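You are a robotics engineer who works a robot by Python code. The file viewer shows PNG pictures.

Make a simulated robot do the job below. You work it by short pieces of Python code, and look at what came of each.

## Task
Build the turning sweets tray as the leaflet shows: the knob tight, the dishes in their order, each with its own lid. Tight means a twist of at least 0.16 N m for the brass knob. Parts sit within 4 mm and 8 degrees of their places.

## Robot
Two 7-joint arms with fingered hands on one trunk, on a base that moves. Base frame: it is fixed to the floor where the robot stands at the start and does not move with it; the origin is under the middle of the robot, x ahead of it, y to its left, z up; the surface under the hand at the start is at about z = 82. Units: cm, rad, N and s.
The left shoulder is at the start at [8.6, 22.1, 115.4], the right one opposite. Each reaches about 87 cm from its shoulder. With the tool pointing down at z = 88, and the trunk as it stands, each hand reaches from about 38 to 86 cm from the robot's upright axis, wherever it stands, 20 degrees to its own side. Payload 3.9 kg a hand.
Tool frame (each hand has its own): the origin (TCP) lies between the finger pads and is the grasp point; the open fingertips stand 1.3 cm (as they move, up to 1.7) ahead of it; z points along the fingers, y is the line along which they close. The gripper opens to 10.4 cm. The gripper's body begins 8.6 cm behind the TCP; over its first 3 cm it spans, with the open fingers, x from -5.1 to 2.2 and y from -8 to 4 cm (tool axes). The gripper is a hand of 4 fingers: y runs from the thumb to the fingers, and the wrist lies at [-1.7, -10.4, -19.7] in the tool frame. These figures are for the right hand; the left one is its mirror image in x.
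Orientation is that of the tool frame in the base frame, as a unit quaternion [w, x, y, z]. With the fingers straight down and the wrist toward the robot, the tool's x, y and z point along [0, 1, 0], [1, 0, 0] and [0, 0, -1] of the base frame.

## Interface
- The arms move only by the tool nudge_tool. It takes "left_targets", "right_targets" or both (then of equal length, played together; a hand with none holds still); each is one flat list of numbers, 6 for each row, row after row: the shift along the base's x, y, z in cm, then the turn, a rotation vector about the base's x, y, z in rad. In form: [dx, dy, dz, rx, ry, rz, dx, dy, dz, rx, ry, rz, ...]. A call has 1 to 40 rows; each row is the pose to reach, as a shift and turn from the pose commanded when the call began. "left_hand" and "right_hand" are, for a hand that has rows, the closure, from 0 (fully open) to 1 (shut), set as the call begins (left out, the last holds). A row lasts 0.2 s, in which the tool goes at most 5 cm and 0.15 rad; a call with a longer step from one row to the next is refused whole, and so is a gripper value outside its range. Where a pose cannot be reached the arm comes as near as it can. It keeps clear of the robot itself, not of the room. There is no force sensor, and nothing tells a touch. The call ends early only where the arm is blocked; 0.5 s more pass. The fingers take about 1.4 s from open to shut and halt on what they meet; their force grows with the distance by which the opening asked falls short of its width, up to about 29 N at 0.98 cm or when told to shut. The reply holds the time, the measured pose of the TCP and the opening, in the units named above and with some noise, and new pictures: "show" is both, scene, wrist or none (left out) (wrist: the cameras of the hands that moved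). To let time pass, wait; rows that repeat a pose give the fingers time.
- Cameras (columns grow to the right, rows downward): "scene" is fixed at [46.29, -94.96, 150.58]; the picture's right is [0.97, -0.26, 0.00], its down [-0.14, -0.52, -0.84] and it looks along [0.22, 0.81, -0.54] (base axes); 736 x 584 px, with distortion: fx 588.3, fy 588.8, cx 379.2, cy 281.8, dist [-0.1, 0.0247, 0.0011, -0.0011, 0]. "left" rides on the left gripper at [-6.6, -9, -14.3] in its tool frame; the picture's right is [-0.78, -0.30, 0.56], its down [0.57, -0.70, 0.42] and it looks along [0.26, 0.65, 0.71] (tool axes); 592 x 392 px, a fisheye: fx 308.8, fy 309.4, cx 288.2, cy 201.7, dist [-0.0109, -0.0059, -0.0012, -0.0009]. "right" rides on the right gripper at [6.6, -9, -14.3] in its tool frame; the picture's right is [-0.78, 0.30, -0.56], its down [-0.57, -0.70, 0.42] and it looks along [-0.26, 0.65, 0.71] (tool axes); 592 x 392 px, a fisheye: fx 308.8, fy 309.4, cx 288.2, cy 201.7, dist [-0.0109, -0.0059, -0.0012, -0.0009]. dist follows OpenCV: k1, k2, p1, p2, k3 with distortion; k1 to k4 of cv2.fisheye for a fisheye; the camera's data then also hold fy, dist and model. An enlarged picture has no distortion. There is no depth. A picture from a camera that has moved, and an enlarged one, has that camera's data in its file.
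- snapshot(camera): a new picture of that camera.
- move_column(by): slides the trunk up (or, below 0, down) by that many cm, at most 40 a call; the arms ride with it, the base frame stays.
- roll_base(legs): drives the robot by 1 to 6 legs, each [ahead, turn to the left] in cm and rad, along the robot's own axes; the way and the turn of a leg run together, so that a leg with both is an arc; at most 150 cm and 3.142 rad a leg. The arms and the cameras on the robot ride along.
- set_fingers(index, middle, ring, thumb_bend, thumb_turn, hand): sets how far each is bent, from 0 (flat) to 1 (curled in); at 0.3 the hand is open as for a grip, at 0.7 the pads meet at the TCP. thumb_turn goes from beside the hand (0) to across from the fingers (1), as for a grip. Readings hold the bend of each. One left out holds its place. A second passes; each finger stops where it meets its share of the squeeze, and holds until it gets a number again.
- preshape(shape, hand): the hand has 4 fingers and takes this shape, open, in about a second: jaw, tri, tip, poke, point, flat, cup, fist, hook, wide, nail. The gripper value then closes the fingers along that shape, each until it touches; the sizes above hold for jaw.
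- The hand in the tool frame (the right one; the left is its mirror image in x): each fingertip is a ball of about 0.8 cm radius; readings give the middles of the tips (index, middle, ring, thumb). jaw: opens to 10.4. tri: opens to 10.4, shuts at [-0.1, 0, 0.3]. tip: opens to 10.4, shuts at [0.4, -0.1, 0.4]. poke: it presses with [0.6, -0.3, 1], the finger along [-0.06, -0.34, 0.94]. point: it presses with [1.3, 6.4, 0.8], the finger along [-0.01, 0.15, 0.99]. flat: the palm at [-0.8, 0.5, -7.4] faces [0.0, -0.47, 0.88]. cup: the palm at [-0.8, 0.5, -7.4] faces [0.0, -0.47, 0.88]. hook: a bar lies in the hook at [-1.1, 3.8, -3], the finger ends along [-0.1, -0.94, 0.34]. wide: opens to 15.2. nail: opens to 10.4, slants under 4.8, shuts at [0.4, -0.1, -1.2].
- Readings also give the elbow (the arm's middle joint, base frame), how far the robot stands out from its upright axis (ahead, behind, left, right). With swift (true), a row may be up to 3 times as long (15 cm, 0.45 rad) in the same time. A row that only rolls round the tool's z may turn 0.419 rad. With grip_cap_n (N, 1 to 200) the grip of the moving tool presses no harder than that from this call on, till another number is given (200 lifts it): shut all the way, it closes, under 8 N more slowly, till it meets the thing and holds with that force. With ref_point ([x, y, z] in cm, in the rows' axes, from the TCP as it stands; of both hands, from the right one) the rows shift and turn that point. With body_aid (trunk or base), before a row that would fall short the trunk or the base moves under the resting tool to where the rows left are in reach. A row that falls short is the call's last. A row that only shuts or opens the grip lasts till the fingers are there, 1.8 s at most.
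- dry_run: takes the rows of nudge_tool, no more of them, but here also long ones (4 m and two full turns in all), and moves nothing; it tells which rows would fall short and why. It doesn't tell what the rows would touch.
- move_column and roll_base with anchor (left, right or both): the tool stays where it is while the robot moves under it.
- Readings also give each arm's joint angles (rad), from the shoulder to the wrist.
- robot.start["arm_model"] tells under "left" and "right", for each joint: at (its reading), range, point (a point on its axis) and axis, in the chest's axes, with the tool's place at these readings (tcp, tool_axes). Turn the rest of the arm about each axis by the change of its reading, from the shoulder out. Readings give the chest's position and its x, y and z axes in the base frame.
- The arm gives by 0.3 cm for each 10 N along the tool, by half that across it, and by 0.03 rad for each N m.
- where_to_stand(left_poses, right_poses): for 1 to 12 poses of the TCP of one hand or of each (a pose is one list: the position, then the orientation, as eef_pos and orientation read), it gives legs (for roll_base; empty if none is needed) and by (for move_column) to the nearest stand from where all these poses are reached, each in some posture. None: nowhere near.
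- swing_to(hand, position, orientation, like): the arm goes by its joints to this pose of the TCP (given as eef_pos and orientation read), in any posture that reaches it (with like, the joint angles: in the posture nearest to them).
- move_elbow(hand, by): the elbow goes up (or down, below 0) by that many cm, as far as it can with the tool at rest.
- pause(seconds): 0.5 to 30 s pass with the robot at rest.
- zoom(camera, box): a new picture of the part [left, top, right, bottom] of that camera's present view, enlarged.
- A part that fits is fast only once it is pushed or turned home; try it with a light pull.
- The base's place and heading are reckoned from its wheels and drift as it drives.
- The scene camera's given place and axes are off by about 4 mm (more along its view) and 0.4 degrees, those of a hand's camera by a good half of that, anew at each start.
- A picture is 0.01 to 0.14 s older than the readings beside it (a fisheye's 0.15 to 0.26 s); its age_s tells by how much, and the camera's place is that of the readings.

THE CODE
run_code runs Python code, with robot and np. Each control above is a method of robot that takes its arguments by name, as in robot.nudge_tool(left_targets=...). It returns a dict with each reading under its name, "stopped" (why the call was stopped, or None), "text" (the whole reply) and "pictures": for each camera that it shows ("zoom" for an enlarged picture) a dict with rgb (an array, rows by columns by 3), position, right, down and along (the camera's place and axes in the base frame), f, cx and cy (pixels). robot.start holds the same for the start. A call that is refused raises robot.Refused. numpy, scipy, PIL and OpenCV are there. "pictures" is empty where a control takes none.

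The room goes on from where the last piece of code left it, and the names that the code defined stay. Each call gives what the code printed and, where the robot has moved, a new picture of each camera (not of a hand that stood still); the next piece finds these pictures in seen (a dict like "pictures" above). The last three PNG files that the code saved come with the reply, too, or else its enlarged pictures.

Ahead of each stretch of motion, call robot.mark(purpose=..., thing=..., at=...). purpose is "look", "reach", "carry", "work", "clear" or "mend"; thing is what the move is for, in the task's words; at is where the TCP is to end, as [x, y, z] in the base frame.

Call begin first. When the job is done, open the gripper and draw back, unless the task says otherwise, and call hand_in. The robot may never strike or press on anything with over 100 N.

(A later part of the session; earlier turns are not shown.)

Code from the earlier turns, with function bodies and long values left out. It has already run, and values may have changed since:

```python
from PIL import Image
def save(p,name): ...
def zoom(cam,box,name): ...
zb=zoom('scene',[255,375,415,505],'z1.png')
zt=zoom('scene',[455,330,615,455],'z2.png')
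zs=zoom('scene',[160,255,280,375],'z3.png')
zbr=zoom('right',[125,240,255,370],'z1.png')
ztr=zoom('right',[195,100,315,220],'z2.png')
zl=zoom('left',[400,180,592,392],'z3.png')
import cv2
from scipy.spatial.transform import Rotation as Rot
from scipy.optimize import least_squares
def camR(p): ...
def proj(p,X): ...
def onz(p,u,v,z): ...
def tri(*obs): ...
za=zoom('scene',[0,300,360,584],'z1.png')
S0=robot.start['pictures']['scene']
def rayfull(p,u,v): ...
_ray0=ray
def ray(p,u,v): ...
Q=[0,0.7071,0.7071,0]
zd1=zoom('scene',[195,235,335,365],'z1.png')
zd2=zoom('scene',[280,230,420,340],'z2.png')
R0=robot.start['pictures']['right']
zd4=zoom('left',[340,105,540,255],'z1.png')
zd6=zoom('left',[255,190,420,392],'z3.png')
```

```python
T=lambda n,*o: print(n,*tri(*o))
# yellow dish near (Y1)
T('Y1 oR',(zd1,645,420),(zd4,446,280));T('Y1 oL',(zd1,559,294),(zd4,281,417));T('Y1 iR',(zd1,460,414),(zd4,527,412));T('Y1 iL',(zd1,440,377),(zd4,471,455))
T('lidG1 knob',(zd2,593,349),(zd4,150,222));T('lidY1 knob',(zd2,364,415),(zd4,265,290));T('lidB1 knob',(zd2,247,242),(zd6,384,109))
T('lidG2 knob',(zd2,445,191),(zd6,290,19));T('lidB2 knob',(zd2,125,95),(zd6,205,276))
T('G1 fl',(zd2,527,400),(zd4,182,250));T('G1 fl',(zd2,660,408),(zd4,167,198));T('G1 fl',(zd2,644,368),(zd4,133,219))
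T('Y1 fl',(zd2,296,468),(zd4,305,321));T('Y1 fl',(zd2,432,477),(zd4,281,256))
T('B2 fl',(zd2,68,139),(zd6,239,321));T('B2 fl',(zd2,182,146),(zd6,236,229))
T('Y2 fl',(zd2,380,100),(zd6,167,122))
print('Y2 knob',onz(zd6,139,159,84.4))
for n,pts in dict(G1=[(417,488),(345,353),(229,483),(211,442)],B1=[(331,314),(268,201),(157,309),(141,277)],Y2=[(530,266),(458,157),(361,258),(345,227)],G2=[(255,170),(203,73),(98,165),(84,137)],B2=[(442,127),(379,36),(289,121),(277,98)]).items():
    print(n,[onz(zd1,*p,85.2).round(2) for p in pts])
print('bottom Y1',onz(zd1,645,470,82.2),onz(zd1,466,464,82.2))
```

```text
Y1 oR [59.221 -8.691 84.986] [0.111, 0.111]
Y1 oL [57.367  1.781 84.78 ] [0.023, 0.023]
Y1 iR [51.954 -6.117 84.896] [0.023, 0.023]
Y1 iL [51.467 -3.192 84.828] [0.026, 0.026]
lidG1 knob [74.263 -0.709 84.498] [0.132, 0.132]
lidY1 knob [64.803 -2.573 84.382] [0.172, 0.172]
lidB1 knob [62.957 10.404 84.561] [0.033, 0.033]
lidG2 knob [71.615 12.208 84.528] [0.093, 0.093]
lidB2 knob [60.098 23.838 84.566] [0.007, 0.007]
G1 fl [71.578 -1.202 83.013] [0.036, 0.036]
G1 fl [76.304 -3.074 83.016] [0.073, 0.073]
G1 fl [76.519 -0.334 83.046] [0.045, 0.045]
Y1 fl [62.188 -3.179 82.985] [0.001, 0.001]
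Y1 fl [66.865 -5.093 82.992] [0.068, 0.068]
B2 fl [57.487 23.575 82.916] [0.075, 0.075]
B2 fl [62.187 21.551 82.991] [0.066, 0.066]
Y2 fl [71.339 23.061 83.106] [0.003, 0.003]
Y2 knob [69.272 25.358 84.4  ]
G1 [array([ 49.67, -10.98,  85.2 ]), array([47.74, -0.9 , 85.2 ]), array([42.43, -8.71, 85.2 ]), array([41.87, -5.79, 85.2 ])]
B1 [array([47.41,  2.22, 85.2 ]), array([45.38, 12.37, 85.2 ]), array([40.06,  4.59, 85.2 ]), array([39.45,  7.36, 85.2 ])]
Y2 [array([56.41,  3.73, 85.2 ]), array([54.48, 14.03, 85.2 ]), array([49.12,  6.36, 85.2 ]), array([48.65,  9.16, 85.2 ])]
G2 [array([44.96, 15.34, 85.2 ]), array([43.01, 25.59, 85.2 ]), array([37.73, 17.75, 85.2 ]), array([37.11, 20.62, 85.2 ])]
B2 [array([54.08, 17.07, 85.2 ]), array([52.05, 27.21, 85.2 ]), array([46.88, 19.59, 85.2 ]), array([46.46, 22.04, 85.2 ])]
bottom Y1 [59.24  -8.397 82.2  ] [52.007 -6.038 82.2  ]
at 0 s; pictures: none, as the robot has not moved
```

```python
AM=robot.start['arm_model']
def rodr(a,t):
    K=np.array([[0,-a[2],a[1]],[a[2],0,-a[0]],[-a[1],a[0],0]]); return np.eye(3)+np.sin(t)*K+(1-np.cos(t))*K@K
ARM={h:dict(at=np.array(AM[h]['at']),rng=np.array(AM[h]['range']),pt=np.array(AM[h]['point']),ax=np.array(AM[h]['axis'])/np.linalg.norm(AM[h]['axis'],axis=1)[:,None],tcp=np.array(AM[h]['tcp']),R=np.array(AM[h]['tool_axes']).T) for h in ['left','right']}
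def fk(h,q,jac=False):
    A=ARM[h];R=np.eye(3);t=np.zeros(3);P=[];W=[]
    for i in range(7):
        P.append(R@A['pt'][i]+t);W.append(R@A['ax'][i])
        Ri=rodr(A['ax'][i],q[i]-A['at'][i]);ti=A['pt'][i]-Ri@A['pt'][i]
        t=R@ti+t;R=R@Ri
    p=R@A['tcp']+t;Rt=R@A['R']
    if jac:
        P=np.array(P);W=np.array(W)
        return p,Rt,np.vstack([np.cross(W,p-P).T,W.T]),P
    return p,Rt
def Ryaw(psi,tx=0,ty=0):
    R=np.array([[-np.sin(psi),np.cos(psi),0],[np.cos(psi),np.sin(psi),0],[0,0,-1]]).T
    return R@Rot.from_rotvec([tx,ty,0]).as_matrix()
def ik(h,p,R,q0,it=60,m=0.05):
    A=ARM[h];q=q0.copy();lo=A['rng'][:,0]+m;hi=A['rng'][:,1]-m
    for k in range(it):
        pp,RR,J,P=fk(h,q,True)
        e=np.r_[p-pp,30*Rot.from_matrix(R@RR.T).as_rotvec()]
        if np.linalg.norm(e)<0.02:break
        J=J.copy();J[3:]*=30
        n=np.linalg.norm(e); e=e*min(1,8/n)
        free=np.ones(7,bool)
        for _ in range(3):
            Jf=J*free; dq=Jf.T@np.linalg.solve(Jf@Jf.T+4*np.eye(6),e)
            bad=((q+dq<lo)|(q+dq>hi))&free
            if not bad.any():break
            free&=~bad
        q=np.clip(q+dq,lo,hi)
    return q,np.linalg.norm(np.r_[p-pp,30*Rot.from_matrix(R@RR.T).as_rotvec()])
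def tochest(stand,p,R):
    x,y,th,z=stand;Rz=rodr([0,0,1],th)
    return Rz.T@(np.array(p)-[x,y,z]),Rz.T@R
def yawrange(h,stand,p):
    q=ARM[h]['at'].copy()
    pc,_=tochest(stand,p,np.eye(3));sh=ARM[h]['pt'][1]
    y0=round(np.degrees(np.arctan2(pc[1]-sh[1],pc[0]-sh[0])+stand[2])/10)*10
    q,e=ik(h,*tochest(stand,p,Ryaw(np.radians(y0))),q,200)
    if e>0.1:return None
    out=[]
    for s in(-1,1):
        qq=q.copy();y=y0
        while abs(y-y0)<200:
            q2,e=ik(h,*tochest(stand,p,Ryaw(np.radians(y+s*10))),qq)
            if e>0.1:break
            qq=q2;y+=s*10
        out.append(y)
    return out
pts=dict(cap1=[33.3,13,83.3],cap4=[33.6,24.4,83.3],knob=[38.7,-8.8,85],ctr=[55.7,-33.4,90],cN=[55.7,-26.4,90],cE=[62.7,-33.4,90],cS=[55.7,-40.4,90],cW=[48.7,-33.4,90],dB2=[51,22,85],dY1=[56,-4,85],lY2=[69.3,25.4,84],lG1=[74.3,-.7,84],lG2=[71.6,12.2,84],ttN=[78.4,-31,83.5],ttL=[88,-21,83.5],ttR=[91,-43,83.5],ttC=[89.6,-32,83.5])
for stand in [(0,0,0,114.8),(0,0,0,105),(8,-15,0,108),(11,-26,0.1,108),(12,-28,0.1,100)]:
    print(stand)
    for h in['left','right']:
        print('  ',h,{n:yawrange(h,stand,p) for n,p in pts.items()})
```

```text
(0, 0, 0, 114.8)
   left {'cap1': None, 'cap4': None, 'knob': [-250, 30], 'ctr': [-70, -20], 'cN': [-100, 20], 'cE': None, 'cS': None, 'cW': [-100, 0], 'dB2': [-200, 90], 'dY1': [-170, 90], 'lY2': [-80, 110], 'lG1': [-60, 40], 'lG2': [-80, 80], 'ttN': None, 'ttL': None, 'ttR': None, 'ttC': None}
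   right {'cap1': [-20, 250], 'cap4': [0, 190], 'knob': [-60, 220], 'ctr': [-120, 190], 'cN': [-130, 190], 'cE': [-160, 120], 'cS': [-150, 180], 'cW': [-110, 180], 'dB2': [-50, 130], 'dY1': [-90, 220], 'lY2': None, 'lG1': [-40, 60], 'lG2': [-10, 50], 'ttN': [-60, 20], 'ttL': None, 'ttR': None, 'ttC': None}
(0, 0, 0, 105)
   left {'cap1': None, 'cap4': None, 'knob': [-250, 90], 'ctr': [-80, -10], 'cN': [-100, 30], 'cE': None, 'cS': None, 'cW': [-110, 10], 'dB2': [-200, 90], 'dY1': [-180, 120], 'lY2': [-90, 120], 'lG1': [-60, 40], 'lG2': [-90, 90], 'ttN': None, 'ttL': None, 'ttR': None, 'ttC': None}
   right {'cap1': [-40, 250], 'cap4': [-70, 210], 'knob': None, 'ctr': [-140, 190], 'cN': [-130, 190], 'cE': [-150, 120], 'cS': [-150, 180], 'cW': [-120, 180], 'dB2': [-60, 140], 'dY1': [-120, 220], 'lY2': None, 'lG1': [-50, 70], 'lG2': [-20, 60], 'ttN': [-70, 30], 'ttL': None, 'ttR': None, 'ttC': None}
(8, -15, 0, 108)
   left {'cap1': None, 'cap4': None, 'knob': None, 'ctr': [-170, 90], 'cN': [-240, 100], 'cE': [-130, 70], 'cS': [-140, 50], 'cW': [-250, 90], 'dB2': [-180, 100], 'dY1': [-220, 70], 'lY2': [-110, 160], 'lG1': [-120, 120], 'lG2': [-130, 150], 'ttN': [-60, 10], 'ttL': None, 'ttR': None, 'ttC': None}
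   right {'cap1': [-30, 200], 'cap4': [40, 130], 'knob': [-20, 70], 'ctr': [-10, 210], 'cN': [-120, 220], 'cE': [-130, 200], 'cS': [-120, 200], 'cW': None, 'dB2': [10, 110], 'dY1': [-110, 240], 'lY2': None, 'lG1': [-40, 80], 'lG2': [10, 60], 'ttN': [-100, 90], 'ttL': [-20, 30], 'ttR': [-20, 0], 'ttC': [-30, 20]}
(11, -26, 0.1, 108)
   left {'cap1': None, 'cap4': None, 'knob': None, 'ctr': [-240, 100], 'cN': [-230, 110], 'cE': [-180, 120], 'cS': [-200, 100], 'cW': [-240, 90], 'dB2': [-160, 130], 'dY1': [-200, 90], 'lY2': [-70, 150], 'lG1': [-120, 140], 'lG2': [-110, 160], 'ttN': [-80, 50], 'ttL': [-40, 30], 'ttR': None, 'ttC': None}
   right {'cap1': [20, 150], 'cap4': None, 'knob': [-30, 270], 'ctr': None, 'cN': [10, 230], 'cE': [-120, 220], 'cS': None, 'cW': None, 'dB2': None, 'dY1': [-90, 190], 'lY2': None, 'lG1': [-20, 80], 'lG2': None, 'ttN': [-110, 120], 'ttL': [-30, 60], 'ttR': [-60, 50], 'ttC': [-50, 60]}
(12, -28, 0.1, 100)
   left {'cap1': None, 'cap4': None, 'knob': None, 'ctr': [-240, 100], 'cN': [-230, 110], 'cE': [-180, 120], 'cS': [-200, 100], 'cW': [-240, 100], 'dB2': [-160, 140], 'dY1': None, 'lY2': [-70, 150], 'lG1': [-120, 140], 'lG2': [-110, 160], 'ttN': [-90, 60], 'ttL': [-50, 40], 'ttR': None, 'ttC': None}
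   right {'cap1': [10, 150], 'cap4': None, 'knob': [-70, 270], 'ctr': None, 'cN': None, 'cE': [-120, 220], 'cS': None, 'cW': None, 'dB2': None, 'dY1': [-90, 180], 'lY2': None, 'lG1': [-20, 80], 'lG2': None, 'ttN': [-110, 130], 'ttL': [-30, 60], 'ttR': [-60, 60], 'ttC': [-50, 60]}
at 0 s; pictures: none, as the robot has not moved
```

```python
zf1=zoom('scene',[215,160,365,275],'z1.png')
zf2=zoom('right',[215,100,455,390],'z2.png')
def toolR(q): return Rot.from_quat([q[1],q[2],q[3],q[0]]).as_matrix()
s=robot.start
Rt=toolR(s['right_orientation']);tips=np.array(s['right_eef_pos'])+np.array(s['right_fingertips'])@Rt.T
def draw(p,name,pts=(),circ=(),lines=(),col=(0,255,255)):
    im=p['rgb'].copy()
    for X in pts:
        u=proj(p,X);cv2.circle(im,(int(u[0]*16),int(u[1]*16)),32,col,-1,cv2.LINE_AA,4)
    for X,r in circ:
        u=proj(p,X);d=(np.array(X)-p['position'])@p['along'];cv2.circle(im,(int(u[0]*16),int(u[1]*16)),int(16*r*p['f']/d),col,1,cv2.LINE_AA,4)
    for L in lines:
        u=proj(p,L);cv2.polylines(im,[(u*16).astype(np.int32)],False,col,1,cv2.LINE_AA,4)
    Image.fromarray(im).save(name)
draw(zf1,'z1.png',tips,[(t,0.8) for t in tips]);draw(zf2,'z2.png',tips,[(t,0.8) for t in tips])
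```

```text
z1.png (582, 736, 3) {'position': array([ 46.29, -94.96, 150.58]), 'right': array([ 0.966, -0.259,  0.   ]), 'down': array([-0.139, -0.519, -0.844]), 'along': array([ 0.218,  0.815, -0.537]), 'f': 2849.4, 'cx': 804.5, 'cy': 606.0, 'age_s': 0.05}
z2.png (592, 592, 3) {'position': array([ 42.79, -24.85, 129.78]), 'right': array([ 0.296, -0.775,  0.557]), 'down': array([-0.702, -0.573, -0.424]), 'along': array([ 0.648, -0.266, -0.714]), 'f': 497.8, 'cx': 187.6, 'cy': 190.9, 'age_s': 0.214}
at 0 s; pictures: z1.png, z2.png
```

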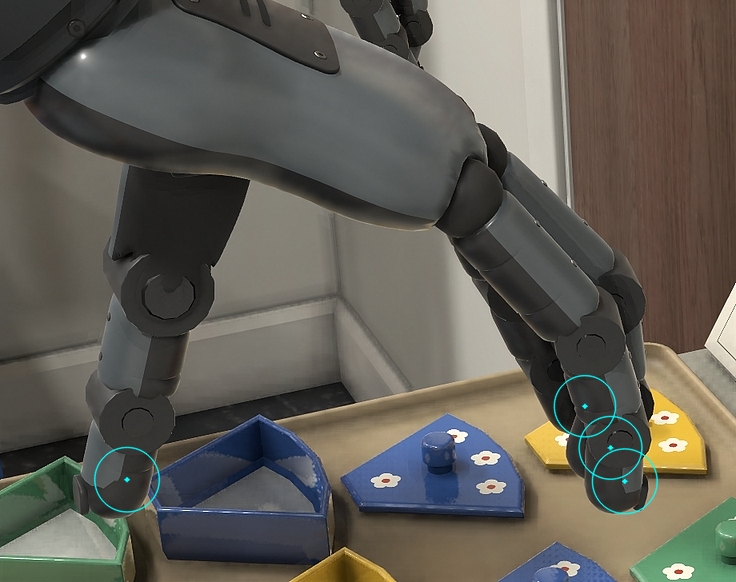

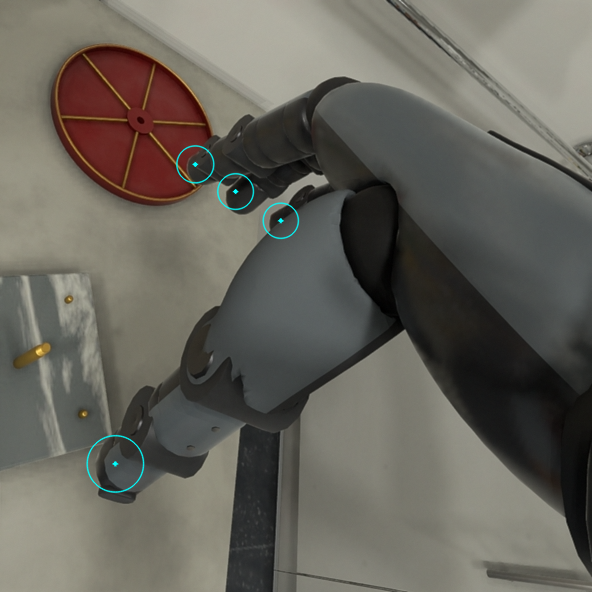

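```python
def projfull(p,X):
    X=np.atleast_2d(np.asarray(X,float));q=(X-np.array(p['position']))@camR(p)
    d=np.array(p['dist'],float)
    if p.get('model')=='fisheye':
        r=np.hypot(q[:,0],q[:,1]);t=np.arctan2(r,q[:,2]);td=t*(1+d[0]*t**2+d[1]*t**4+d[2]*t**6+d[3]*t**8)
        return np.c_[p['cx']+p['f']*td*q[:,0]/r,p['cy']+p['fy']*td*q[:,1]/r]
    K=np.array([[p['f'],0,p['cx']],[0,p['fy'],p['cy']],[0,0,1]])
    return cv2.projectPoints(q,np.zeros(3),np.zeros(3),K,d)[0][:,0]
FULL=dict(robot.start['pictures'])
EPOCH=[0]
def refresh(*cams):
    EPOCH[0]+=1
    for c in cams:
        FULL[c]=robot.snapshot(camera=c)['pictures'][c]
def zat(cam,X,half):
    p=FULL[cam];u=projfull(p,X)[0];d=np.linalg.norm(np.array(X)-p['position']);h=half*p['f']/d
    H,W=p['rgb'].shape[:2]
    box=[int(max(0,min(W-10,u[0]-h))),int(max(0,min(H-10,u[1]-h))),int(min(W,max(10,u[0]+h+1))),int(min(H,max(10,u[1]+h+1)))]
    z=robot.zoom(camera=cam,box=box)['pictures']['zoom'];z=dict(z);z['cam']=cam;z['ep']=EPOCH[0];return z
# lid frames: flowers relative to knob
def find_dot(p,X,rad=0.8):
    u=proj(p,X);H,W=p['rgb'].shape[:2];d=(np.array(X)-p['position'])@p['along'];s=p['f']/d;r=int(rad*s)
    x0,y0=int(u[0])-r,int(u[1])-r
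    if x0<0 or y0<0 or x0+2*r>=W or y0+2*r>=H:return None
    a=p['rgb'][y0:y0+2*r+1,x0:x0+2*r+1].astype(float)
    red=(a[...,0]-a[...,1])/(a[...,0]+20)
    m=(red>0.42)&(a[...,0]>80)
    n,lab,st,ce=cv2.connectedComponentsWithStats(m.astype(np.uint8))
    if n<2:return None
    k=1+np.argmax(st[1:,4])
    if st[k,4]<0.035*s*s*0.5 or st[k,4]>0.5*s*s:return None
    return ce[k]+[x0,y0],st[k,4]/s/s
lidk=dict(G1=[74.26,-0.71],Y1=[64.8,-2.57],B1=[62.96,10.4],G2=[71.6,12.2],B2=[60.1,23.84],Y2=[69.27,25.36])
OBS=[]
for n,k in lidk.items():
    for cam in ['scene','left','right']:
        u=projfull(FULL[cam],k+[83])[0]
        if not(5<u[0]<FULL[cam]['rgb'].shape[1]):continue
        z=zat(cam,k+[83],6)
        for j,o in enumerate([(-2.63,-0.5),(2.06,-2.4),(2.26,0.38),(1.15,3.0)]):
            f=find_dot(z,[k[0]+o[0],k[1]+o[1],83])
            if f is not None: OBS.append((n+str(j),z,f[0]));print(n,j,cam,onz(z,*f[0],83).round(2),round(f[1],3))
Image.fromarray(z['rgb']).save('z1.png')
```

```text
G1 0 scene [71.64 -1.14 83.  ] 0.057
G1 1 scene [76.38 -3.02 83.  ] 0.056
G1 2 scene [76.6  -0.22 83.  ] 0.056
G1 3 scene [75.46  2.36 83.  ] 0.029
G1 0 left [71.57 -1.18 83.  ] 0.078
G1 1 left [76.25 -3.1  83.  ] 0.07
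G1 2 left [76.48 -0.32 83.  ] 0.069
G1 3 left [75.33  2.22 83.  ] 0.068
Y1 0 scene [62.19 -3.2  83.  ] 0.056
Y1 1 scene [66.92 -5.08 83.  ] 0.059
Y1 2 scene [67.13 -2.3  83.  ] 0.058
Y1 3 scene [65.96  0.23 83.  ] 0.055
Y1 0 left [62.17 -3.17 83.  ] 0.096
Y1 1 left [66.86 -5.09 83.  ] 0.091
Y1 2 left [67.09 -2.3  83.  ] 0.085
Y1 3 left [65.94  0.24 83.  ] 0.085
B1 0 scene [60.3   9.89 83.  ] 0.041
B1 1 scene [65.03  8.02 83.  ] 0.05
B1 2 scene [65.24 10.81 83.  ] 0.047
B1 3 scene [64.12 13.36 83.  ] 0.022
B1 0 left [60.37  9.96 83.  ] 0.092
B1 1 left [65.06  8.04 83.  ] 0.087
B1 2 left [65.29 10.82 83.  ] 0.083
B1 3 left [64.14 13.37 83.  ] 0.081
G2 0 scene [68.99 11.78 83.  ] 0.05
G2 1 scene [73.73  9.91 83.  ] 0.052
G2 2 scene [73.94 12.7  83.  ] 0.049
G2 0 left [69.01 11.75 83.  ] 0.079
G2 1 left [73.7   9.83 83.  ] 0.07
G2 2 left [73.93 12.61 83.  ] 0.067
G2 3 left [72.77 15.15 83.  ] 0.067
B2 0 scene [57.4 23.4 83. ] 0.038
B2 2 scene [62.34 24.32 83.  ] 0.035
B2 0 left [57.53 23.5  83.  ] 0.089
B2 1 left [62.23 21.56 83.  ] 0.082
B2 2 left [62.47 24.35 83.  ] 0.08
B2 3 left [61.31 26.9  83.  ] 0.079
Y2 1 scene [71.31 23.21 83.  ] 0.045
Y2 2 scene [71.52 26.   83.  ] 0.045
Y2 0 left [66.71 25.08 83.  ] 0.076
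Y2 1 left [71.39 23.15 83.  ] 0.067
Y2 2 left [71.62 25.93 83.  ] 0.068
Y2 3 left [70.47 28.48 83.  ] 0.069
at 0 s; pictures: z1.png
```

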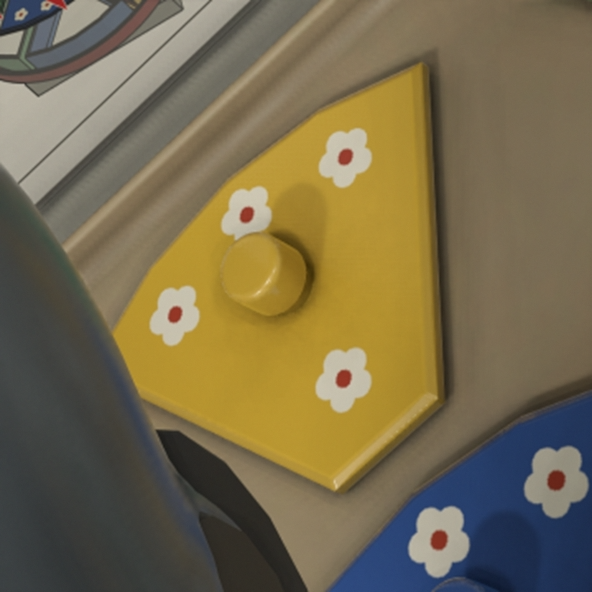

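```python
zr=zat('right',[70,2,83],7);save(zr,'z1.png')
zc1=zat('scene',[33.3,15,83],4);save(zc1,'z2.png')
zc2=zat('scene',[33.3,23,83],4);save(zc2,'z3.png')
print(projfull(FULL['right'],[[74,-.7,83],[64.8,-2.6,83],[33,13,83]]))
```

```text
[[ 94.985 115.109]
 [ 68.539 151.705]
 [-89.665 234.284]]
at 0 s; pictures: z1.png, z2.png, z3.png
```

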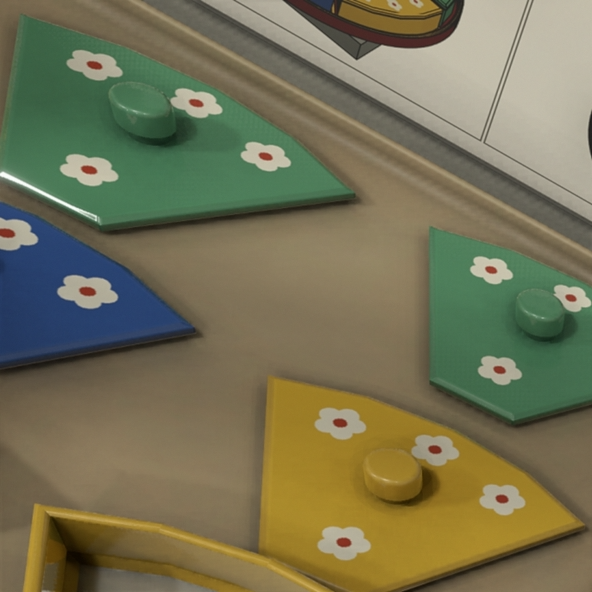

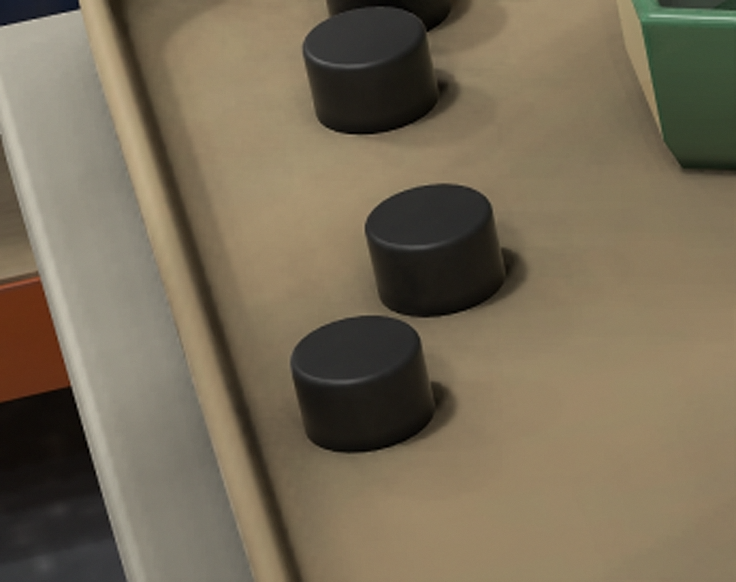

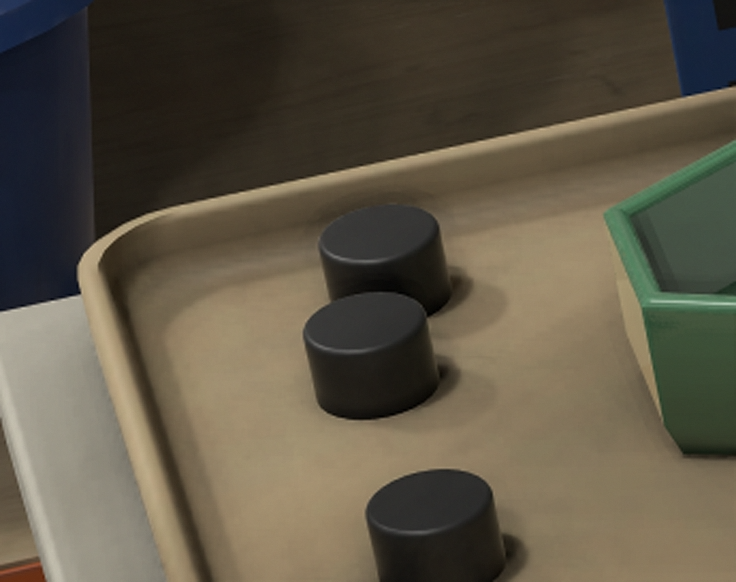

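```python
def find_dot(p,X,rad=0.9):
    X=np.array(X,float);H,W=p['rgb'].shape[:2]
    g=np.arange(-rad,rad+1e-6,0.02);gx,gy=np.meshgrid(g,g)
    P=np.stack([X[0]+gx,X[1]+gy,np.full_like(gx,X[2])],-1);u=proj(p,P).astype(np.float32)
    if u[...,0].min()<0 or u[...,1].min()<0 or u[...,0].max()>W-1 or u[...,1].max()>H-1:return None
    a=cv2.remap(p['rgb'],u[...,0],u[...,1],cv2.INTER_LINEAR).astype(float)
    red=(a[...,0]-a[...,1])/(a[...,0]+20)
    m=(red>0.33)&(a[...,0]>60)
    n,lab,st,ce=cv2.connectedComponentsWithStats(m.astype(np.uint8))
    best=None
    for k in range(1,n):
        ar=st[k,4]*0.0004;w,h=st[k,2]*0.02,st[k,3]*0.02
        if 0.06<ar<0.2 and 0.7<w/h<1.4 and ar/(w*h)>0.65:
            c=np.array([X[0]-rad+ce[k][0]*0.02,X[1]-rad+ce[k][1]*0.02,X[2]]);best=(proj(p,c),ar)
    return best
OBS=[]
FLO=[(-2.63,-0.5),(2.06,-2.4),(2.26,0.38),(1.15,3.0)]
for n,k in lidk.items():
    for cam in ['scene','left','right']:
        u=projfull(FULL[cam],k+[83])[0]
        if not(5<u[0]<FULL[cam]['rgb'].shape[1]):continue
        z=zat(cam,k+[83],6)
        for j,o in enumerate(FLO):
            f=find_dot(z,[k[0]+o[0],k[1]+o[1],83])
            if f is not None:
                OBS.append((n+str(j),z,f[0]))
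                if cam=='right':print(n,j,cam,onz(z,*f[0],83).round(2),round(f[1],3))
for z,c in[(zb,'scene'),(zt,'scene'),(zs,'scene'),(zbr,'right'),(ztr,'right'),(zl,'left')]: z['cam']=c;z['ep']=0
zp1=zat('scene',[55.7,-33.4,87],10);zp2=zat('right',[55.7,-33.4,87],9)
save(zp1,'z1.png');save(zp2,'z2.png');print(len(OBS))
```

```text
G1 0 right [72.2  -2.01 83.  ] 0.072
G2 0 right [69.64 10.9  83.  ] 0.073
44
at 0 s; pictures: z1.png, z2.png
```

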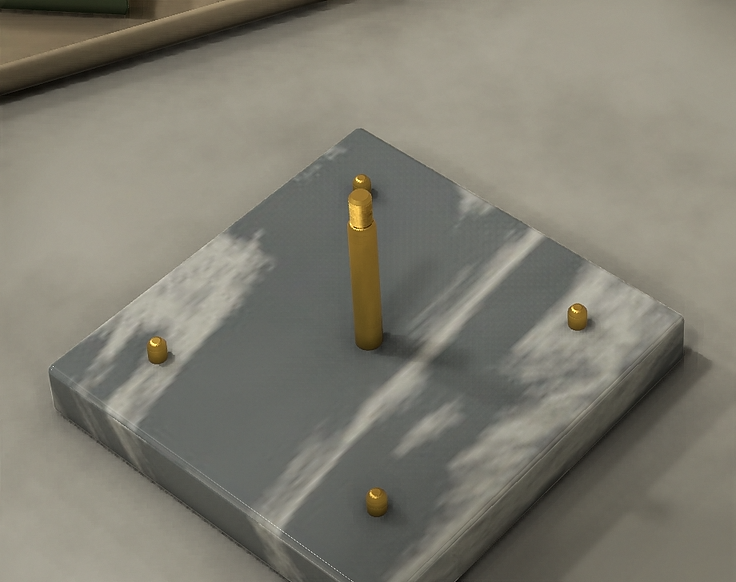

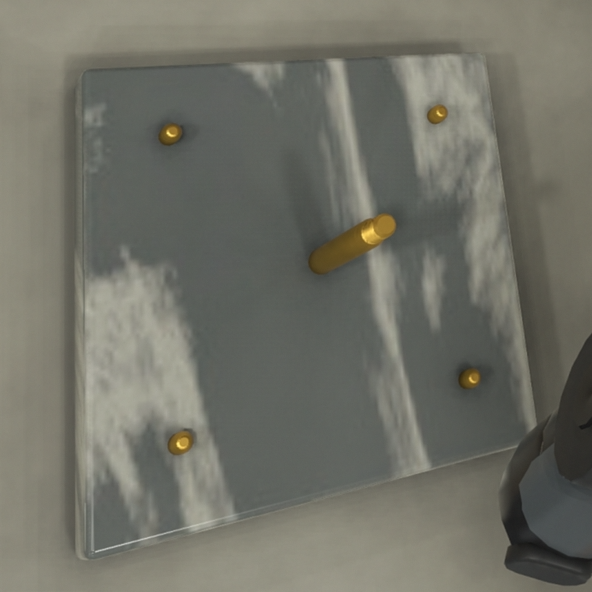

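```python
OBS=[o for o in OBS if o[1]['cam']!='right']
for n,k in lidk.items():
    cam='right'
    u=projfull(FULL[cam],k+[83])[0]
    if not(5<u[0]<FULL[cam]['rgb'].shape[1]):continue
    z=zat(cam,k+[83],8)
    for j,o in enumerate(FLO):
        f=find_dot(z,[k[0]+o[0]+.6,k[1]+o[1]-.85,83])
        if f is not None:
            OBS.append((n+str(j),z,f[0]));print(n,j,cam,onz(z,*f[0],83).round(2),round(f[1],3))
for n,a,b in [('pegN',(361.5,177.5),(173,131.5)),('pegE',(577.5,306.5),(440.5,112)),('pegS',(376.5,492),(473.5,377)),('pegW',(156.5,340),(182.5,441.5)),('post',(360,196),(385,224.5))]:
    OBS+= [(n,zp1,np.array(a,float)),(n,zp2,np.array(b,float))]
OBS+=[('hole',zt,np.array([354,267.])),('hole',ztr,np.array([328,301.]))]
CAL={c:np.zeros(6) for c in ['scene','left','right']}
def cor(p,d=None):
    d=CAL[p['cam']] if d is None else d
    R=camR(p);q=dict(p);q['position']=np.array(p['position'])+R@d[:3];R2=R@Rot.from_rotvec(d[3:]).as_matrix()
    q['right'],q['down'],q['along']=R2.T;return q
SIG=dict(scene=np.array([.3,.3,.5,.006,.006,.006]),left=np.array([.2,.2,.25,.004,.004,.004]),right=np.array([.2,.2,.25,.004,.004,.004]))
PTS={}
def BA(extra=None,verbose=True):
    names=sorted({o[0] for o in OBS if sum(1 for k in OBS if k[0]==o[0])>1})
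    X0=np.array([tri(*[(cor(o[1]),*o[2]) for o in OBS if o[0]==n])[0] for n in names])
    ob=[o for o in OBS if o[0] in names]
    eps=sorted({(o[1]['cam'],o[1]['ep']) for o in ob if o[1]['cam']!='scene'})
    cams=list(CAL)
    Rs=np.array([camR(o[1]) for o in ob]);Os=np.array([o[1]['position'] for o in ob],float)
    D=np.array([[(o[2][0]-o[1]['cx'])/o[1]['f'],(o[2][1]-o[1]['cy'])/o[1]['f'],1] for o in ob]);D/=np.linalg.norm(D,axis=1)[:,None]
    ci=np.array([cams.index(o[1]['cam']) for o in ob]);ei=np.array([eps.index((o[1]['cam'],o[1]['ep'])) if o[1]['cam']!='scene' else -1 for o in ob]);pi=np.array([names.index(o[0]) for o in ob])
    ne=len(eps);se=np.array([.02,.02,.02,.001,.001,.001])
    def parts(x): return x[:18].reshape(3,6),x[18:18+6*ne].reshape(ne,6),x[18+6*ne:].reshape(-1,3)
    def err(x):
        C,E,X=parts(x);d=C[ci]+np.vstack([E,np.zeros(6)])[ei]
        o=Os+np.einsum('nij,nj->ni',Rs,d[:,:3]);dd=np.einsum('nij,nj->ni',Rs,Rot.from_rotvec(d[:,3:]).apply(D))
        return np.cross(X[pi]-o,dd)
    def res(x):
        C,E,X=parts(x)
        r=[err(x).ravel()/0.02,(C/np.array([SIG[c] for c in cams])).ravel(),(E/se).ravel()]
        fl=[i for i,n in enumerate(names) if n[0] in 'GYB' and len(n)==3]
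        r.append((X[fl,2]-X[fl,2].mean())/0.01)
        pg=[i for i,n in enumerate(names) if n.startswith('peg')]
        if pg:r.append((X[pg,2]-X[pg,2].mean())/0.02)
        if extra:r.append(extra(dict(zip(cams,C)),dict(zip(names,X))))
        return np.concatenate(r)
    s=least_squares(res,np.r_[np.concatenate([CAL[c] for c in cams]),np.zeros(6*ne),X0.ravel()],loss='soft_l1',f_scale=2,x_scale='jac')
    C,E,X=parts(s.x)
    for c,v in zip(cams,C):CAL[c]=v.copy()
    PTS.update(dict(zip(names,X)));e=np.linalg.norm(err(s.x),axis=1)
    cov=np.linalg.inv(s.jac.T@s.jac);sd=np.sqrt(np.diag(cov))
    if verbose:
        for i,c in enumerate(cams):print(c,CAL[c][:3].round(2),CAL[c][3:].round(4),'sd',sd[6*i:6*i+3].round(2))
        print('rms',np.sqrt((e**2).mean()).round(3),'worst',[(ob[i][0],ob[i][1]['cam'],ob[i][1]['ep'],e[i].round(3)) for i in np.argsort(-e)[:4]])
        print('ep',E[:,:3].std().round(3),E[:,3:].std().round(4))
    return E,eps
BA()
for n in ['G10','B20','pegN','pegE','pegS','pegW','post','hole']:print(n,PTS[n])
```

```text
G1 0 right [72.19 -2.06 83.  ] 0.091
G1 1 right [76.9  -3.99 83.  ] 0.085
G1 2 right [77.13 -1.21 83.  ] 0.084
G1 3 right [75.98  1.34 83.  ] 0.088
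Y1 0 right [62.78 -4.01 83.  ] 0.094
Y1 1 right [67.48 -5.94 83.  ] 0.09
Y1 2 right [67.71 -3.16 83.  ] 0.091
Y1 3 right [66.56 -0.62 83.  ] 0.092
B1 0 right [60.98  9.08 83.  ] 0.097
B1 1 right [65.68  7.15 83.  ] 0.093
B1 2 right [65.91  9.94 83.  ] 0.094
B1 3 right [64.75 12.48 83.  ] 0.096
G2 0 right [69.64 10.87 83.  ] 0.083
G2 1 right [74.34  8.95 83.  ] 0.071
G2 2 right [74.58 11.73 83.  ] 0.071
G2 3 right [73.42 14.27 83.  ] 0.079
scene [ 0.12  0.22 -0.19] [0.001 0.002 0.005] sd [0.23 0.22 0.43]
left [ 0.1  -0.18 -0.  ] [ 0.003 -0.001 -0.002] sd [0.18 0.19 0.19]
right [-0.24 -0.09 -0.33] [ 0.    -0.004 -0.001] sd [0.17 0.15 0.18]
rms 0.008 worst [('pegE', 'right', 0, np.float64(0.031)), ('pegE', 'scene', 0, np.float64(0.027)), ('post', 'right', 0, np.float64(0.02)), ('post', 'scene', 0, np.float64(0.019))]
ep 0.001 0.0001
G10 [71.907 -1.465 82.956]
B20 [57.787 23.292 82.956]
pegN [ 56.995 -25.876  84.719]
pegE [ 63.059 -34.32   84.712]
pegS [ 54.596 -40.402  84.704]
pegW [ 48.524 -31.913  84.712]
post [ 55.809 -33.15   90.817]
hole [ 90.28  -31.656  82.886]
at 0 s; pictures: 070_zoom.png, 071_zoom.png, 072_zoom.png
```

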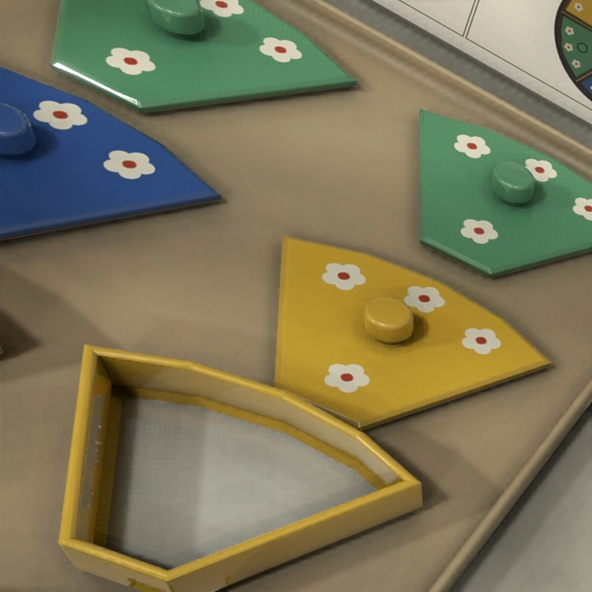

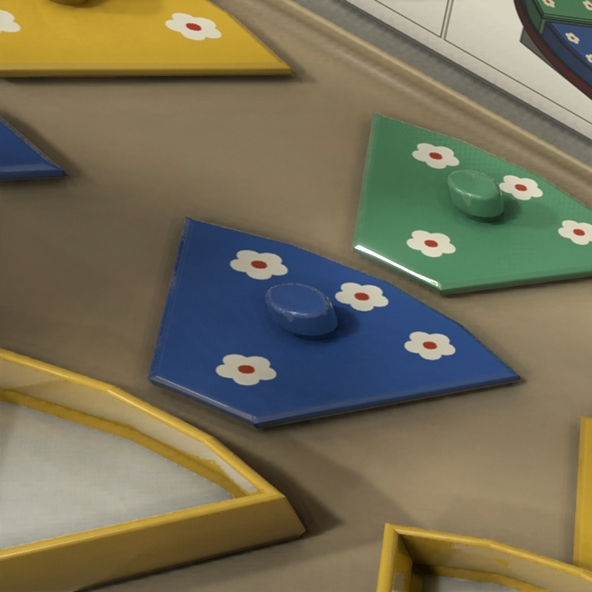

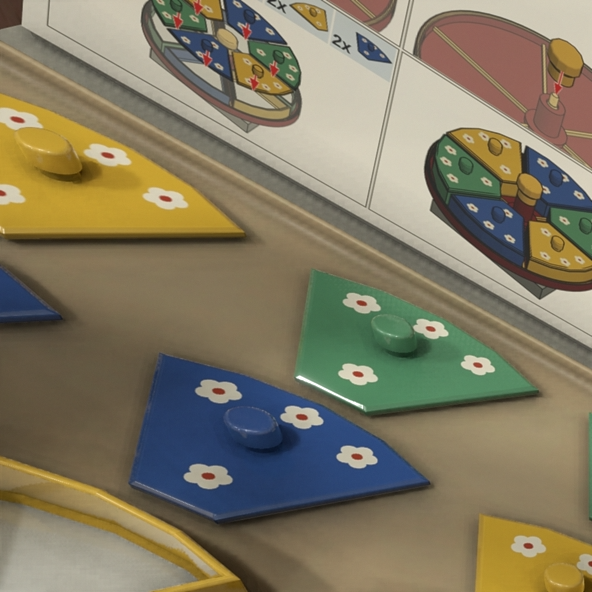

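```python
from scipy.ndimage import map_coordinates,gaussian_filter,gaussian_filter1d
def circle(c,r,a,R=None):
    P=np.c_[r*np.cos(a),r*np.sin(a),0*a]
    if R is not None:P=P@R.T
    return P+np.array(c,float)
def cyl_sil(p,c,r,z0,z1,parts='lrtb',bev=0.08,n=16,R=None):
    # returns list of 3D polylines on the outline of an upright cylinder seen from p
    c=np.array([c[0],c[1],0.]);mid=c+[0,0,(z0+z1)/2];v=np.array(p['position'])-mid
    if R is not None:v=R.T@v
    a0=np.arctan2(v[1],v[0]);da=np.arccos(r/np.hypot(v[0],v[1]));out=[]
    zz=np.linspace(z0+bev+.05,z1-bev-.05,n);b=0.3*bev
    if 'l' in parts:out.append(np.c_[np.full(n,c[0]+r*np.cos(a0-da)),np.full(n,c[1]+r*np.sin(a0-da)),zz])
    if 'r' in parts:out.append(np.c_[np.full(n,c[0]+r*np.cos(a0+da)),np.full(n,c[1]+r*np.sin(a0+da)),zz])
    if 't' in parts:out.append(circle(c+[0,0,z1-b],r-b,a0+np.linspace(da+.15,2*np.pi-da-.15,2*n)))
    if 'b' in parts:out.append(circle(c+[0,0,z0+b],r-b,a0+np.linspace(-da+.15,da-.15,2*n)))
    if R is not None:out=[(o-mid)@R.T+mid for o in out]
    return out
def edgefit(pics,model,x0,ws=(0.3,0.15,0.08),prior=None,thr=2.5,name=None,feat=None,verbose=True):
    x=np.array(x0,float);ims=[gaussian_filter((feat(p['rgb'].astype(float)) if feat else p['rgb'].astype(float)),(1,1,0)) for p in pics]
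    for w in ws:
        data=[]
        for p,im in zip(pics,ims):
            Ls=model(p,x);U=[proj(p,L) for L in Ls];N=[]
            for u in U:
                t=np.gradient(u,axis=0);t/=np.linalg.norm(t,axis=1)[:,None]+1e-9;N.append(np.c_[-t[:,1],t[:,0]])
            U=np.vstack(U);N=np.vstack(N);s=p['f']/((np.vstack(Ls).mean(0)-p['position'])@p['along'])
            k=np.arange(-max(w*s,3)-1,max(w*s,3)+1.01,0.5);Q=U[:,None]+k[None,:,None]*N[:,None]
            pr=np.stack([map_coordinates(im[...,c],[Q[...,1],Q[...,0]],order=1,mode='nearest') for c in range(im.shape[2])],-1)
            g=np.linalg.norm(np.gradient(pr,axis=1),axis=2)*2;gw=g*np.exp(-0.5*(k/(1.5*max(w*s,3)))**2)
            j=np.argmax(gw,1);ii=np.arange(len(j));ok=(j>0)&(j<len(k)-1)&(g[ii,j]>thr)&(U[:,0]>2)&(U[:,1]>2)&(U[:,0]<im.shape[1]-3)&(U[:,1]<im.shape[0]-3)
            j=np.clip(j,1,len(k)-2);a,b,c=g[ii,j-1],g[ii,j],g[ii,j+1];off=np.clip(0.5*(a-c)/(a-2*b+c-1e-9),-1,1)*0.5
            data.append((p,U+(k[j]+off)[:,None]*N,N,ok,s))
        def res(x):
            r=[(((np.vstack([proj(p,L) for L in model(p,x)])-E)*N).sum(1)/s)[ok]/0.02 for p,E,N,ok,s in data]
            if prior:r.append(np.array(prior(x))*3)
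            return np.concatenate(r)
        so=least_squares(res,x,loss='cauchy',f_scale=max(0.7,w/0.1),diff_step=None,x_scale=0.1);x=so.x
    if verbose:print('fit',x.round(3),'n',[int(d[3].sum()) for d in data],'med',round(float(np.median(abs(so.fun))*0.02),3))
    if name:
        outs=[]
        for p,E,N,ok,s in data:
            im=p['rgb'].copy()
            for L in model(p,x):cv2.polylines(im,[(proj(p,L)*16).astype(np.int32)],False,(0,255,255),1,cv2.LINE_AA,4)
            for e in E[ok]:cv2.circle(im,(int(e[0]*16),int(e[1]*16)),14,(255,0,255),-1,cv2.LINE_AA,4)
            outs.append(im)
        hs(outs,name)
    return x
def hs(ims,name):
    ims=[i['rgb'] if isinstance(i,dict) else i for i in ims]
    H=max(i.shape[0] for i in ims);Image.fromarray(np.hstack([np.pad(i,((0,H-i.shape[0]),(0,0),(0,0))) for i in ims])).save(name)
zc1['cam']='scene';zc2['cam']='scene'
zlc=dict(robot.zoom(camera='left',box=[400,300,592,392])['pictures']['zoom']);zlc['cam']='left';zlc['ep']=0
CAPS=[]
for a,b,zz,parts in [((199,191),(272,351),zc1,'lrtb'),((223,146),(224,343),zc1,'lrtb'),((201,87),(176,374),zc2,'lrb'),((206,57),(149,377),zc2,'lrt')]:
    X=tri((cor(zs),*a),(cor(zl),*b))[0]
    x=edgefit([cor(zz),cor(zl)],lambda p,x:cyl_sil(p,x[:2],x[2],x[3],x[4],parts if p['cam']=='scene' else 'tb'),[X[0],X[1],0.95,X[2]-1.2,X[2]],name='z1.png' if len(CAPS)==0 else 'z2.png')
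    CAPS.append(x)
for uv in [(215,430),(130,150)]:print('rim',onz(cor(zc1),*uv,82.9))
save(zlc,'z3.png')
```

```text
fit [33.559 12.873  0.909 82.098 83.327] n [96, 64] med 0.009
fit [34.556 16.24   0.907 82.092 83.325] n [96, 64] med 0.008
fit [33.601 21.673  0.894 82.099 83.465] n [64, 63] med 0.008
fit [33.784 24.384  0.893 82.054 83.319] n [64, 64] med 0.01
rim [31.597 11.915 82.9  ]
rim [30.21  19.983 82.9  ]
at 0 s; pictures: z1.png, z2.png, z3.png
```

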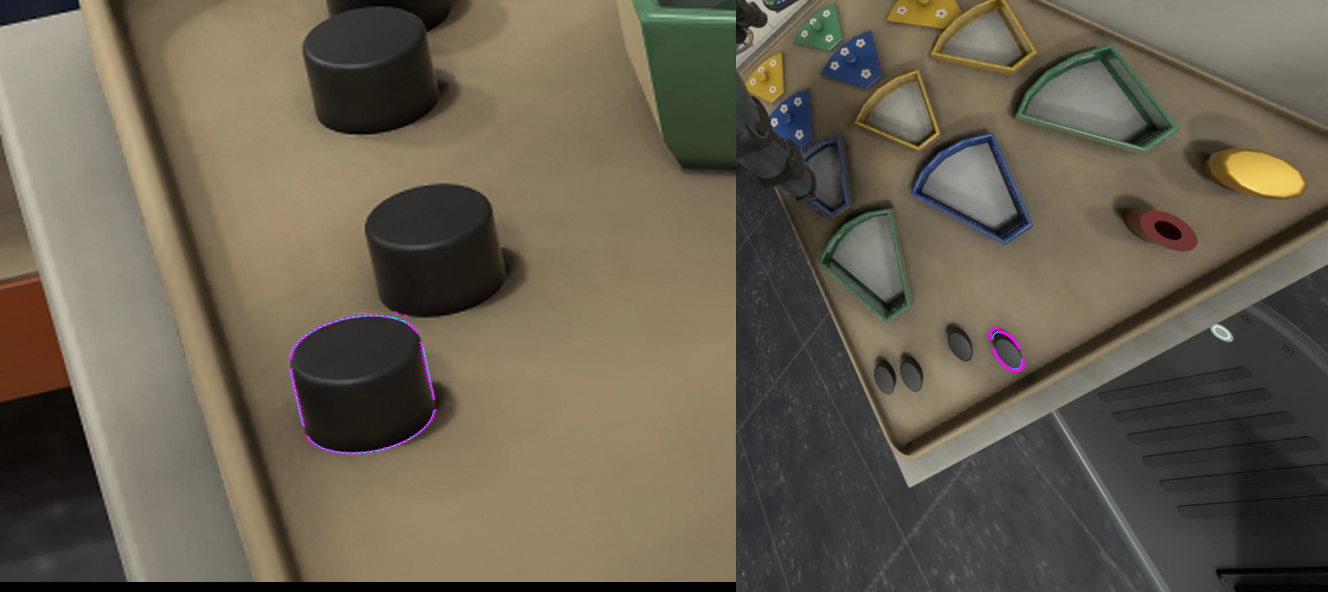

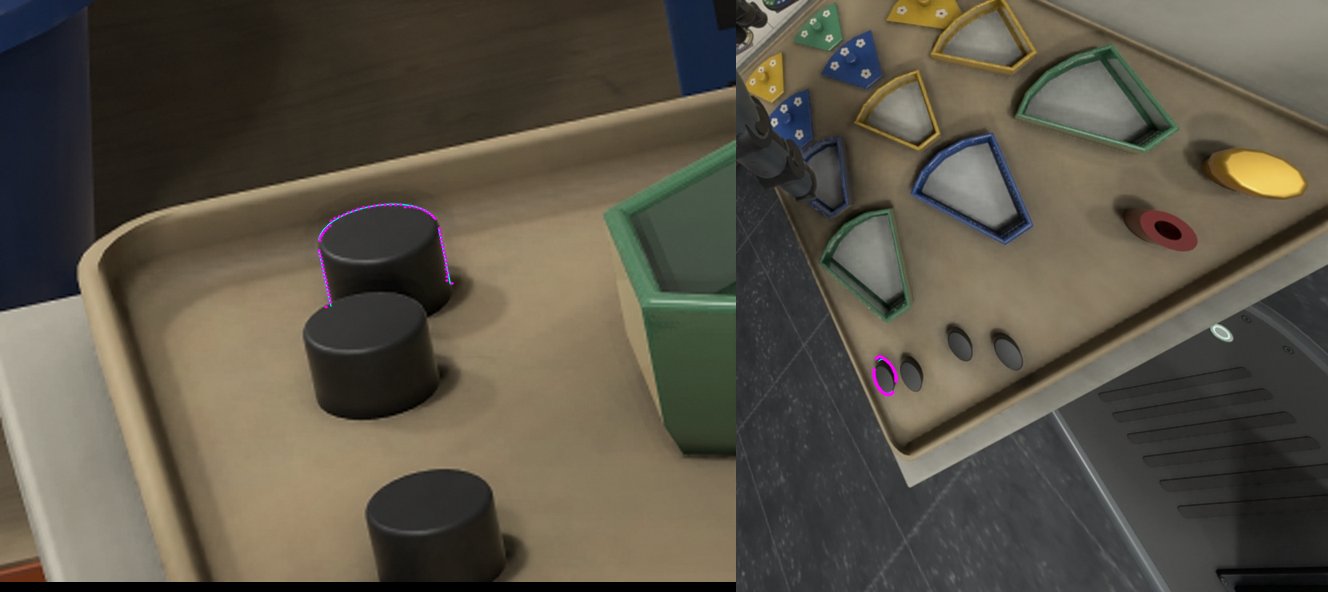

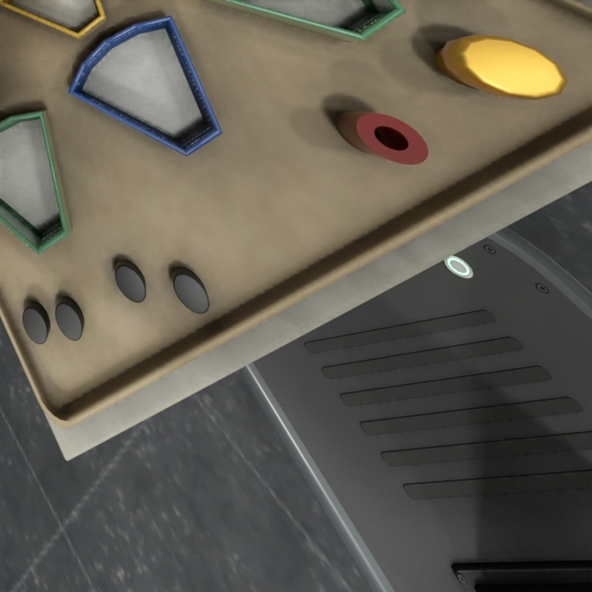

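```python
D2R=np.pi/180
def Rof(w): return Ryaw(w[3]*D2R,w[4]*D2R,w[5]*D2R)
def pose6(pos,q):
    R=toolR(q);x=least_squares(lambda a:(Ryaw(*(a*D2R))-R).ravel(),[np.degrees(np.arctan2(R[1,1],R[0,1])),0,0]).x
    return np.r_[pos,x]
CMD={h:np.r_[robot.start[h+'_eef_pos'],0,0,0.] for h in['left','right']}
LAST=dict(robot.start)
def W6(w):
    w=list(w);return np.array(w+[0]*(6-len(w)),float)
def plan(h,wps,v=4.0,w=0.13,rad=4.0,vend=None,start=None):
    P=[CMD[h] if start is None else W6(start)]+[W6(x) for x in wps];dense=[P[0]]
    for i in range(1,len(P)):
        a=dense[-1];b=P[i]
        if i<len(P)-1:
            c=P[i+1];l1=np.linalg.norm((b-P[i-1])[:3])+1e-6;l2=np.linalg.norm((c-b)[:3])+1e-6
            s=b+(P[i-1]-b)*min(0.5,rad/l1);e=b+(c-b)*min(0.5,rad/l2)
            dense+=[a+(s-a)*t for t in np.linspace(0,1,40)[1:]]
            dense+=[(1-t)**2*s+2*t*(1-t)*b+t*t*e for t in np.linspace(0,1,30)[1:]]
        else: dense+=[a+(b-a)*t for t in np.linspace(0,1,60)[1:]]
    dense=np.array(dense);d=np.diff(dense,axis=0)
    ds=np.maximum(np.linalg.norm(d[:,:3],axis=1)/v,np.linalg.norm(d[:,3:],axis=1)*D2R/w)+1e-9;S=np.r_[0,np.cumsum(ds)];L=S[-1]
    n=max(1,int(np.ceil(L+ (2.2 if L>2 else 0.5*L if L>1 else 0))))
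    k=np.arange(n)+0.5;sp=np.minimum(1,np.minimum(k/1.6+0.1,(n-k)/2.6+0.05)) if n>2 else np.ones(n)
    while L/sp.sum()>1.02:
        n+=1;k=np.arange(n)+0.5;sp=np.minimum(1,np.minimum(k/1.6+0.1,(n-k)/2.6+0.05))
    s=np.cumsum(sp)/sp.sum()*L
    return np.array([np.interp(s,S,dense[:,j]) for j in range(6)]).T
def rows(h,poses,c=None):
    c=CMD[h] if c is None else c;Rc=Rof(c)
    return [round(float(v),5) for p in poses for v in np.r_[p[:3]-c[:3],Rot.from_matrix(Rof(p)@Rc.T).as_rotvec()]]
def meas(h,r=None):
    r=LAST if r is None else r;m=pose6(r[h+'_eef_pos'],r[h+'_orientation']);m[3]+=360*round((CMD[h][3]-m[3])/360);return m
def rep(h,r):
    global LAST
    LAST=r;m=meas(h,r)
    print(h,'t',r['time'],'cmd',CMD[h].round(2),'err',(m-CMD[h]).round(2),'w',r[h+'_width'],'stop',r['stopped'])
    extra=[l for l in r['text'].split('\n') if not any(l.startswith(k) for k in ['time','left_','right_','trunk travel','robot x','stands out','chest '])]
    if extra:print('  ',extra)
def play(h,poses,hand=None,**kw):
    poses=np.array([W6(p) for p in poses]);a={h+'_targets':rows(h,poses)}
    if hand is not None:a[h+'_hand']=float(hand)
    r=robot.nudge_tool(**a,**kw);CMD[h]=poses[-1].copy();rep(h,r)
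    if r['stopped']:raise RuntimeError('stopped: '+str(r['stopped']))
    return r
def go(h,wps,hand=None,v=4.0,w=0.13,rad=4.0,**kw): return play(h,plan(h,wps,v,w,rad),hand,**kw)
def dry(h,wps):
    r=robot.dry_run(**{h+'_targets':rows(h,plan(h,wps,v=6,w=0.25))});print(r['text'])
def tips(h,r=None):
    r=LAST if r is None else r;return np.array(r[h+'_eef_pos'])+np.array(r[h+'_fingertips'])@toolR(r[h+'_orientation']).T
print('far rim',onz(cor(zc2),380,163,82.9),onz(cor(zc2),600,118,82.9))
dry('right',[[40,-2,95,20],[34.5,16.2,89,30],[34.5,16.2,83.3,30]])
dry('right',[[40,-2,95,20],[33.5,13,89,75],[33.5,13,83.3,75]])
dry('right',[[40,-2,95,20],[33.6,21.7,89,20],[33.6,21.7,83.3,20]])
dry('right',[[40,-2,95,20],[33.8,24.4,89,30],[33.8,24.4,83.3,30]])
dry('right',[[65,-31,95,0],[79,-31,88,0],[79,-31,83.3,0]])
```

```text
far rim [33.738 27.281 82.9  ] [37.085 27.799 82.9  ]
right hand would fall short: row 4, 5, 6, 7, 8, 9 (row 4: joint 4, 6 at its end (1 is at the shoulder); short by 0.6 cm and 0.0 rad; another posture of the arm reaches the last pose; with body_aid the robot looks for a place from which the rows are in reach)
right fingertips at the last pose, as now bent (base frame): [[39.0, 20.2, 83.0], [40.2, 18.2, 82.9], [41.3, 16.1, 83.3], [29.3, 13.2, 83.2]]
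right hand would fall short: row 4, 5, 6, 7, 8, 9 (row 4: joint 4, 6 at its end (1 is at the shoulder); short by 1.0 cm and 0.017 rad; another posture of the arm reaches the last pose; with body_aid the robot looks for a place from which the rows are in reach)
right fingertips at the last pose, as now bent (base frame): [[33.8, 19.0, 83.0], [36.1, 18.5, 82.9], [38.4, 17.8, 83.3], [31.9, 7.2, 83.2]]
right hand would fall short: row 4, 5, 6, 7, 8, 9 (row 4: joint 4, 6 at its end (1 is at the shoulder); short by 0.5 cm and 0.0 rad; another posture of the arm reaches the last pose; with body_aid the robot looks for a place from which the rows are in reach)
right fingertips at the last pose, as now bent (base frame): [[38.7, 24.8, 83.0], [39.6, 22.7, 82.9], [40.3, 20.4, 83.3], [27.9, 19.6, 83.2]]
right hand would fall short: row 4, 5, 6, 7, 8, 9 (row 4: joint 4, 6 at its end (1 is at the shoulder); short by 1.1 cm and 0.017 rad; another posture of the arm reaches the last pose; with body_aid the robot looks for a place from which the rows are in reach)
right fingertips at the last pose, as now bent (base frame): [[38.3, 28.4, 83.0], [39.5, 26.4, 82.9], [40.6, 24.3, 83.3], [28.6, 21.4, 83.2]]
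every row is in reach
right fingertips at the last pose, as now bent (base frame): [[84.9, -29.8, 83.0], [85.0, -32.1, 82.9], [84.9, -34.5, 83.3], [73.0, -31.0, 83.2]]
at 0 s; pictures: scene
```

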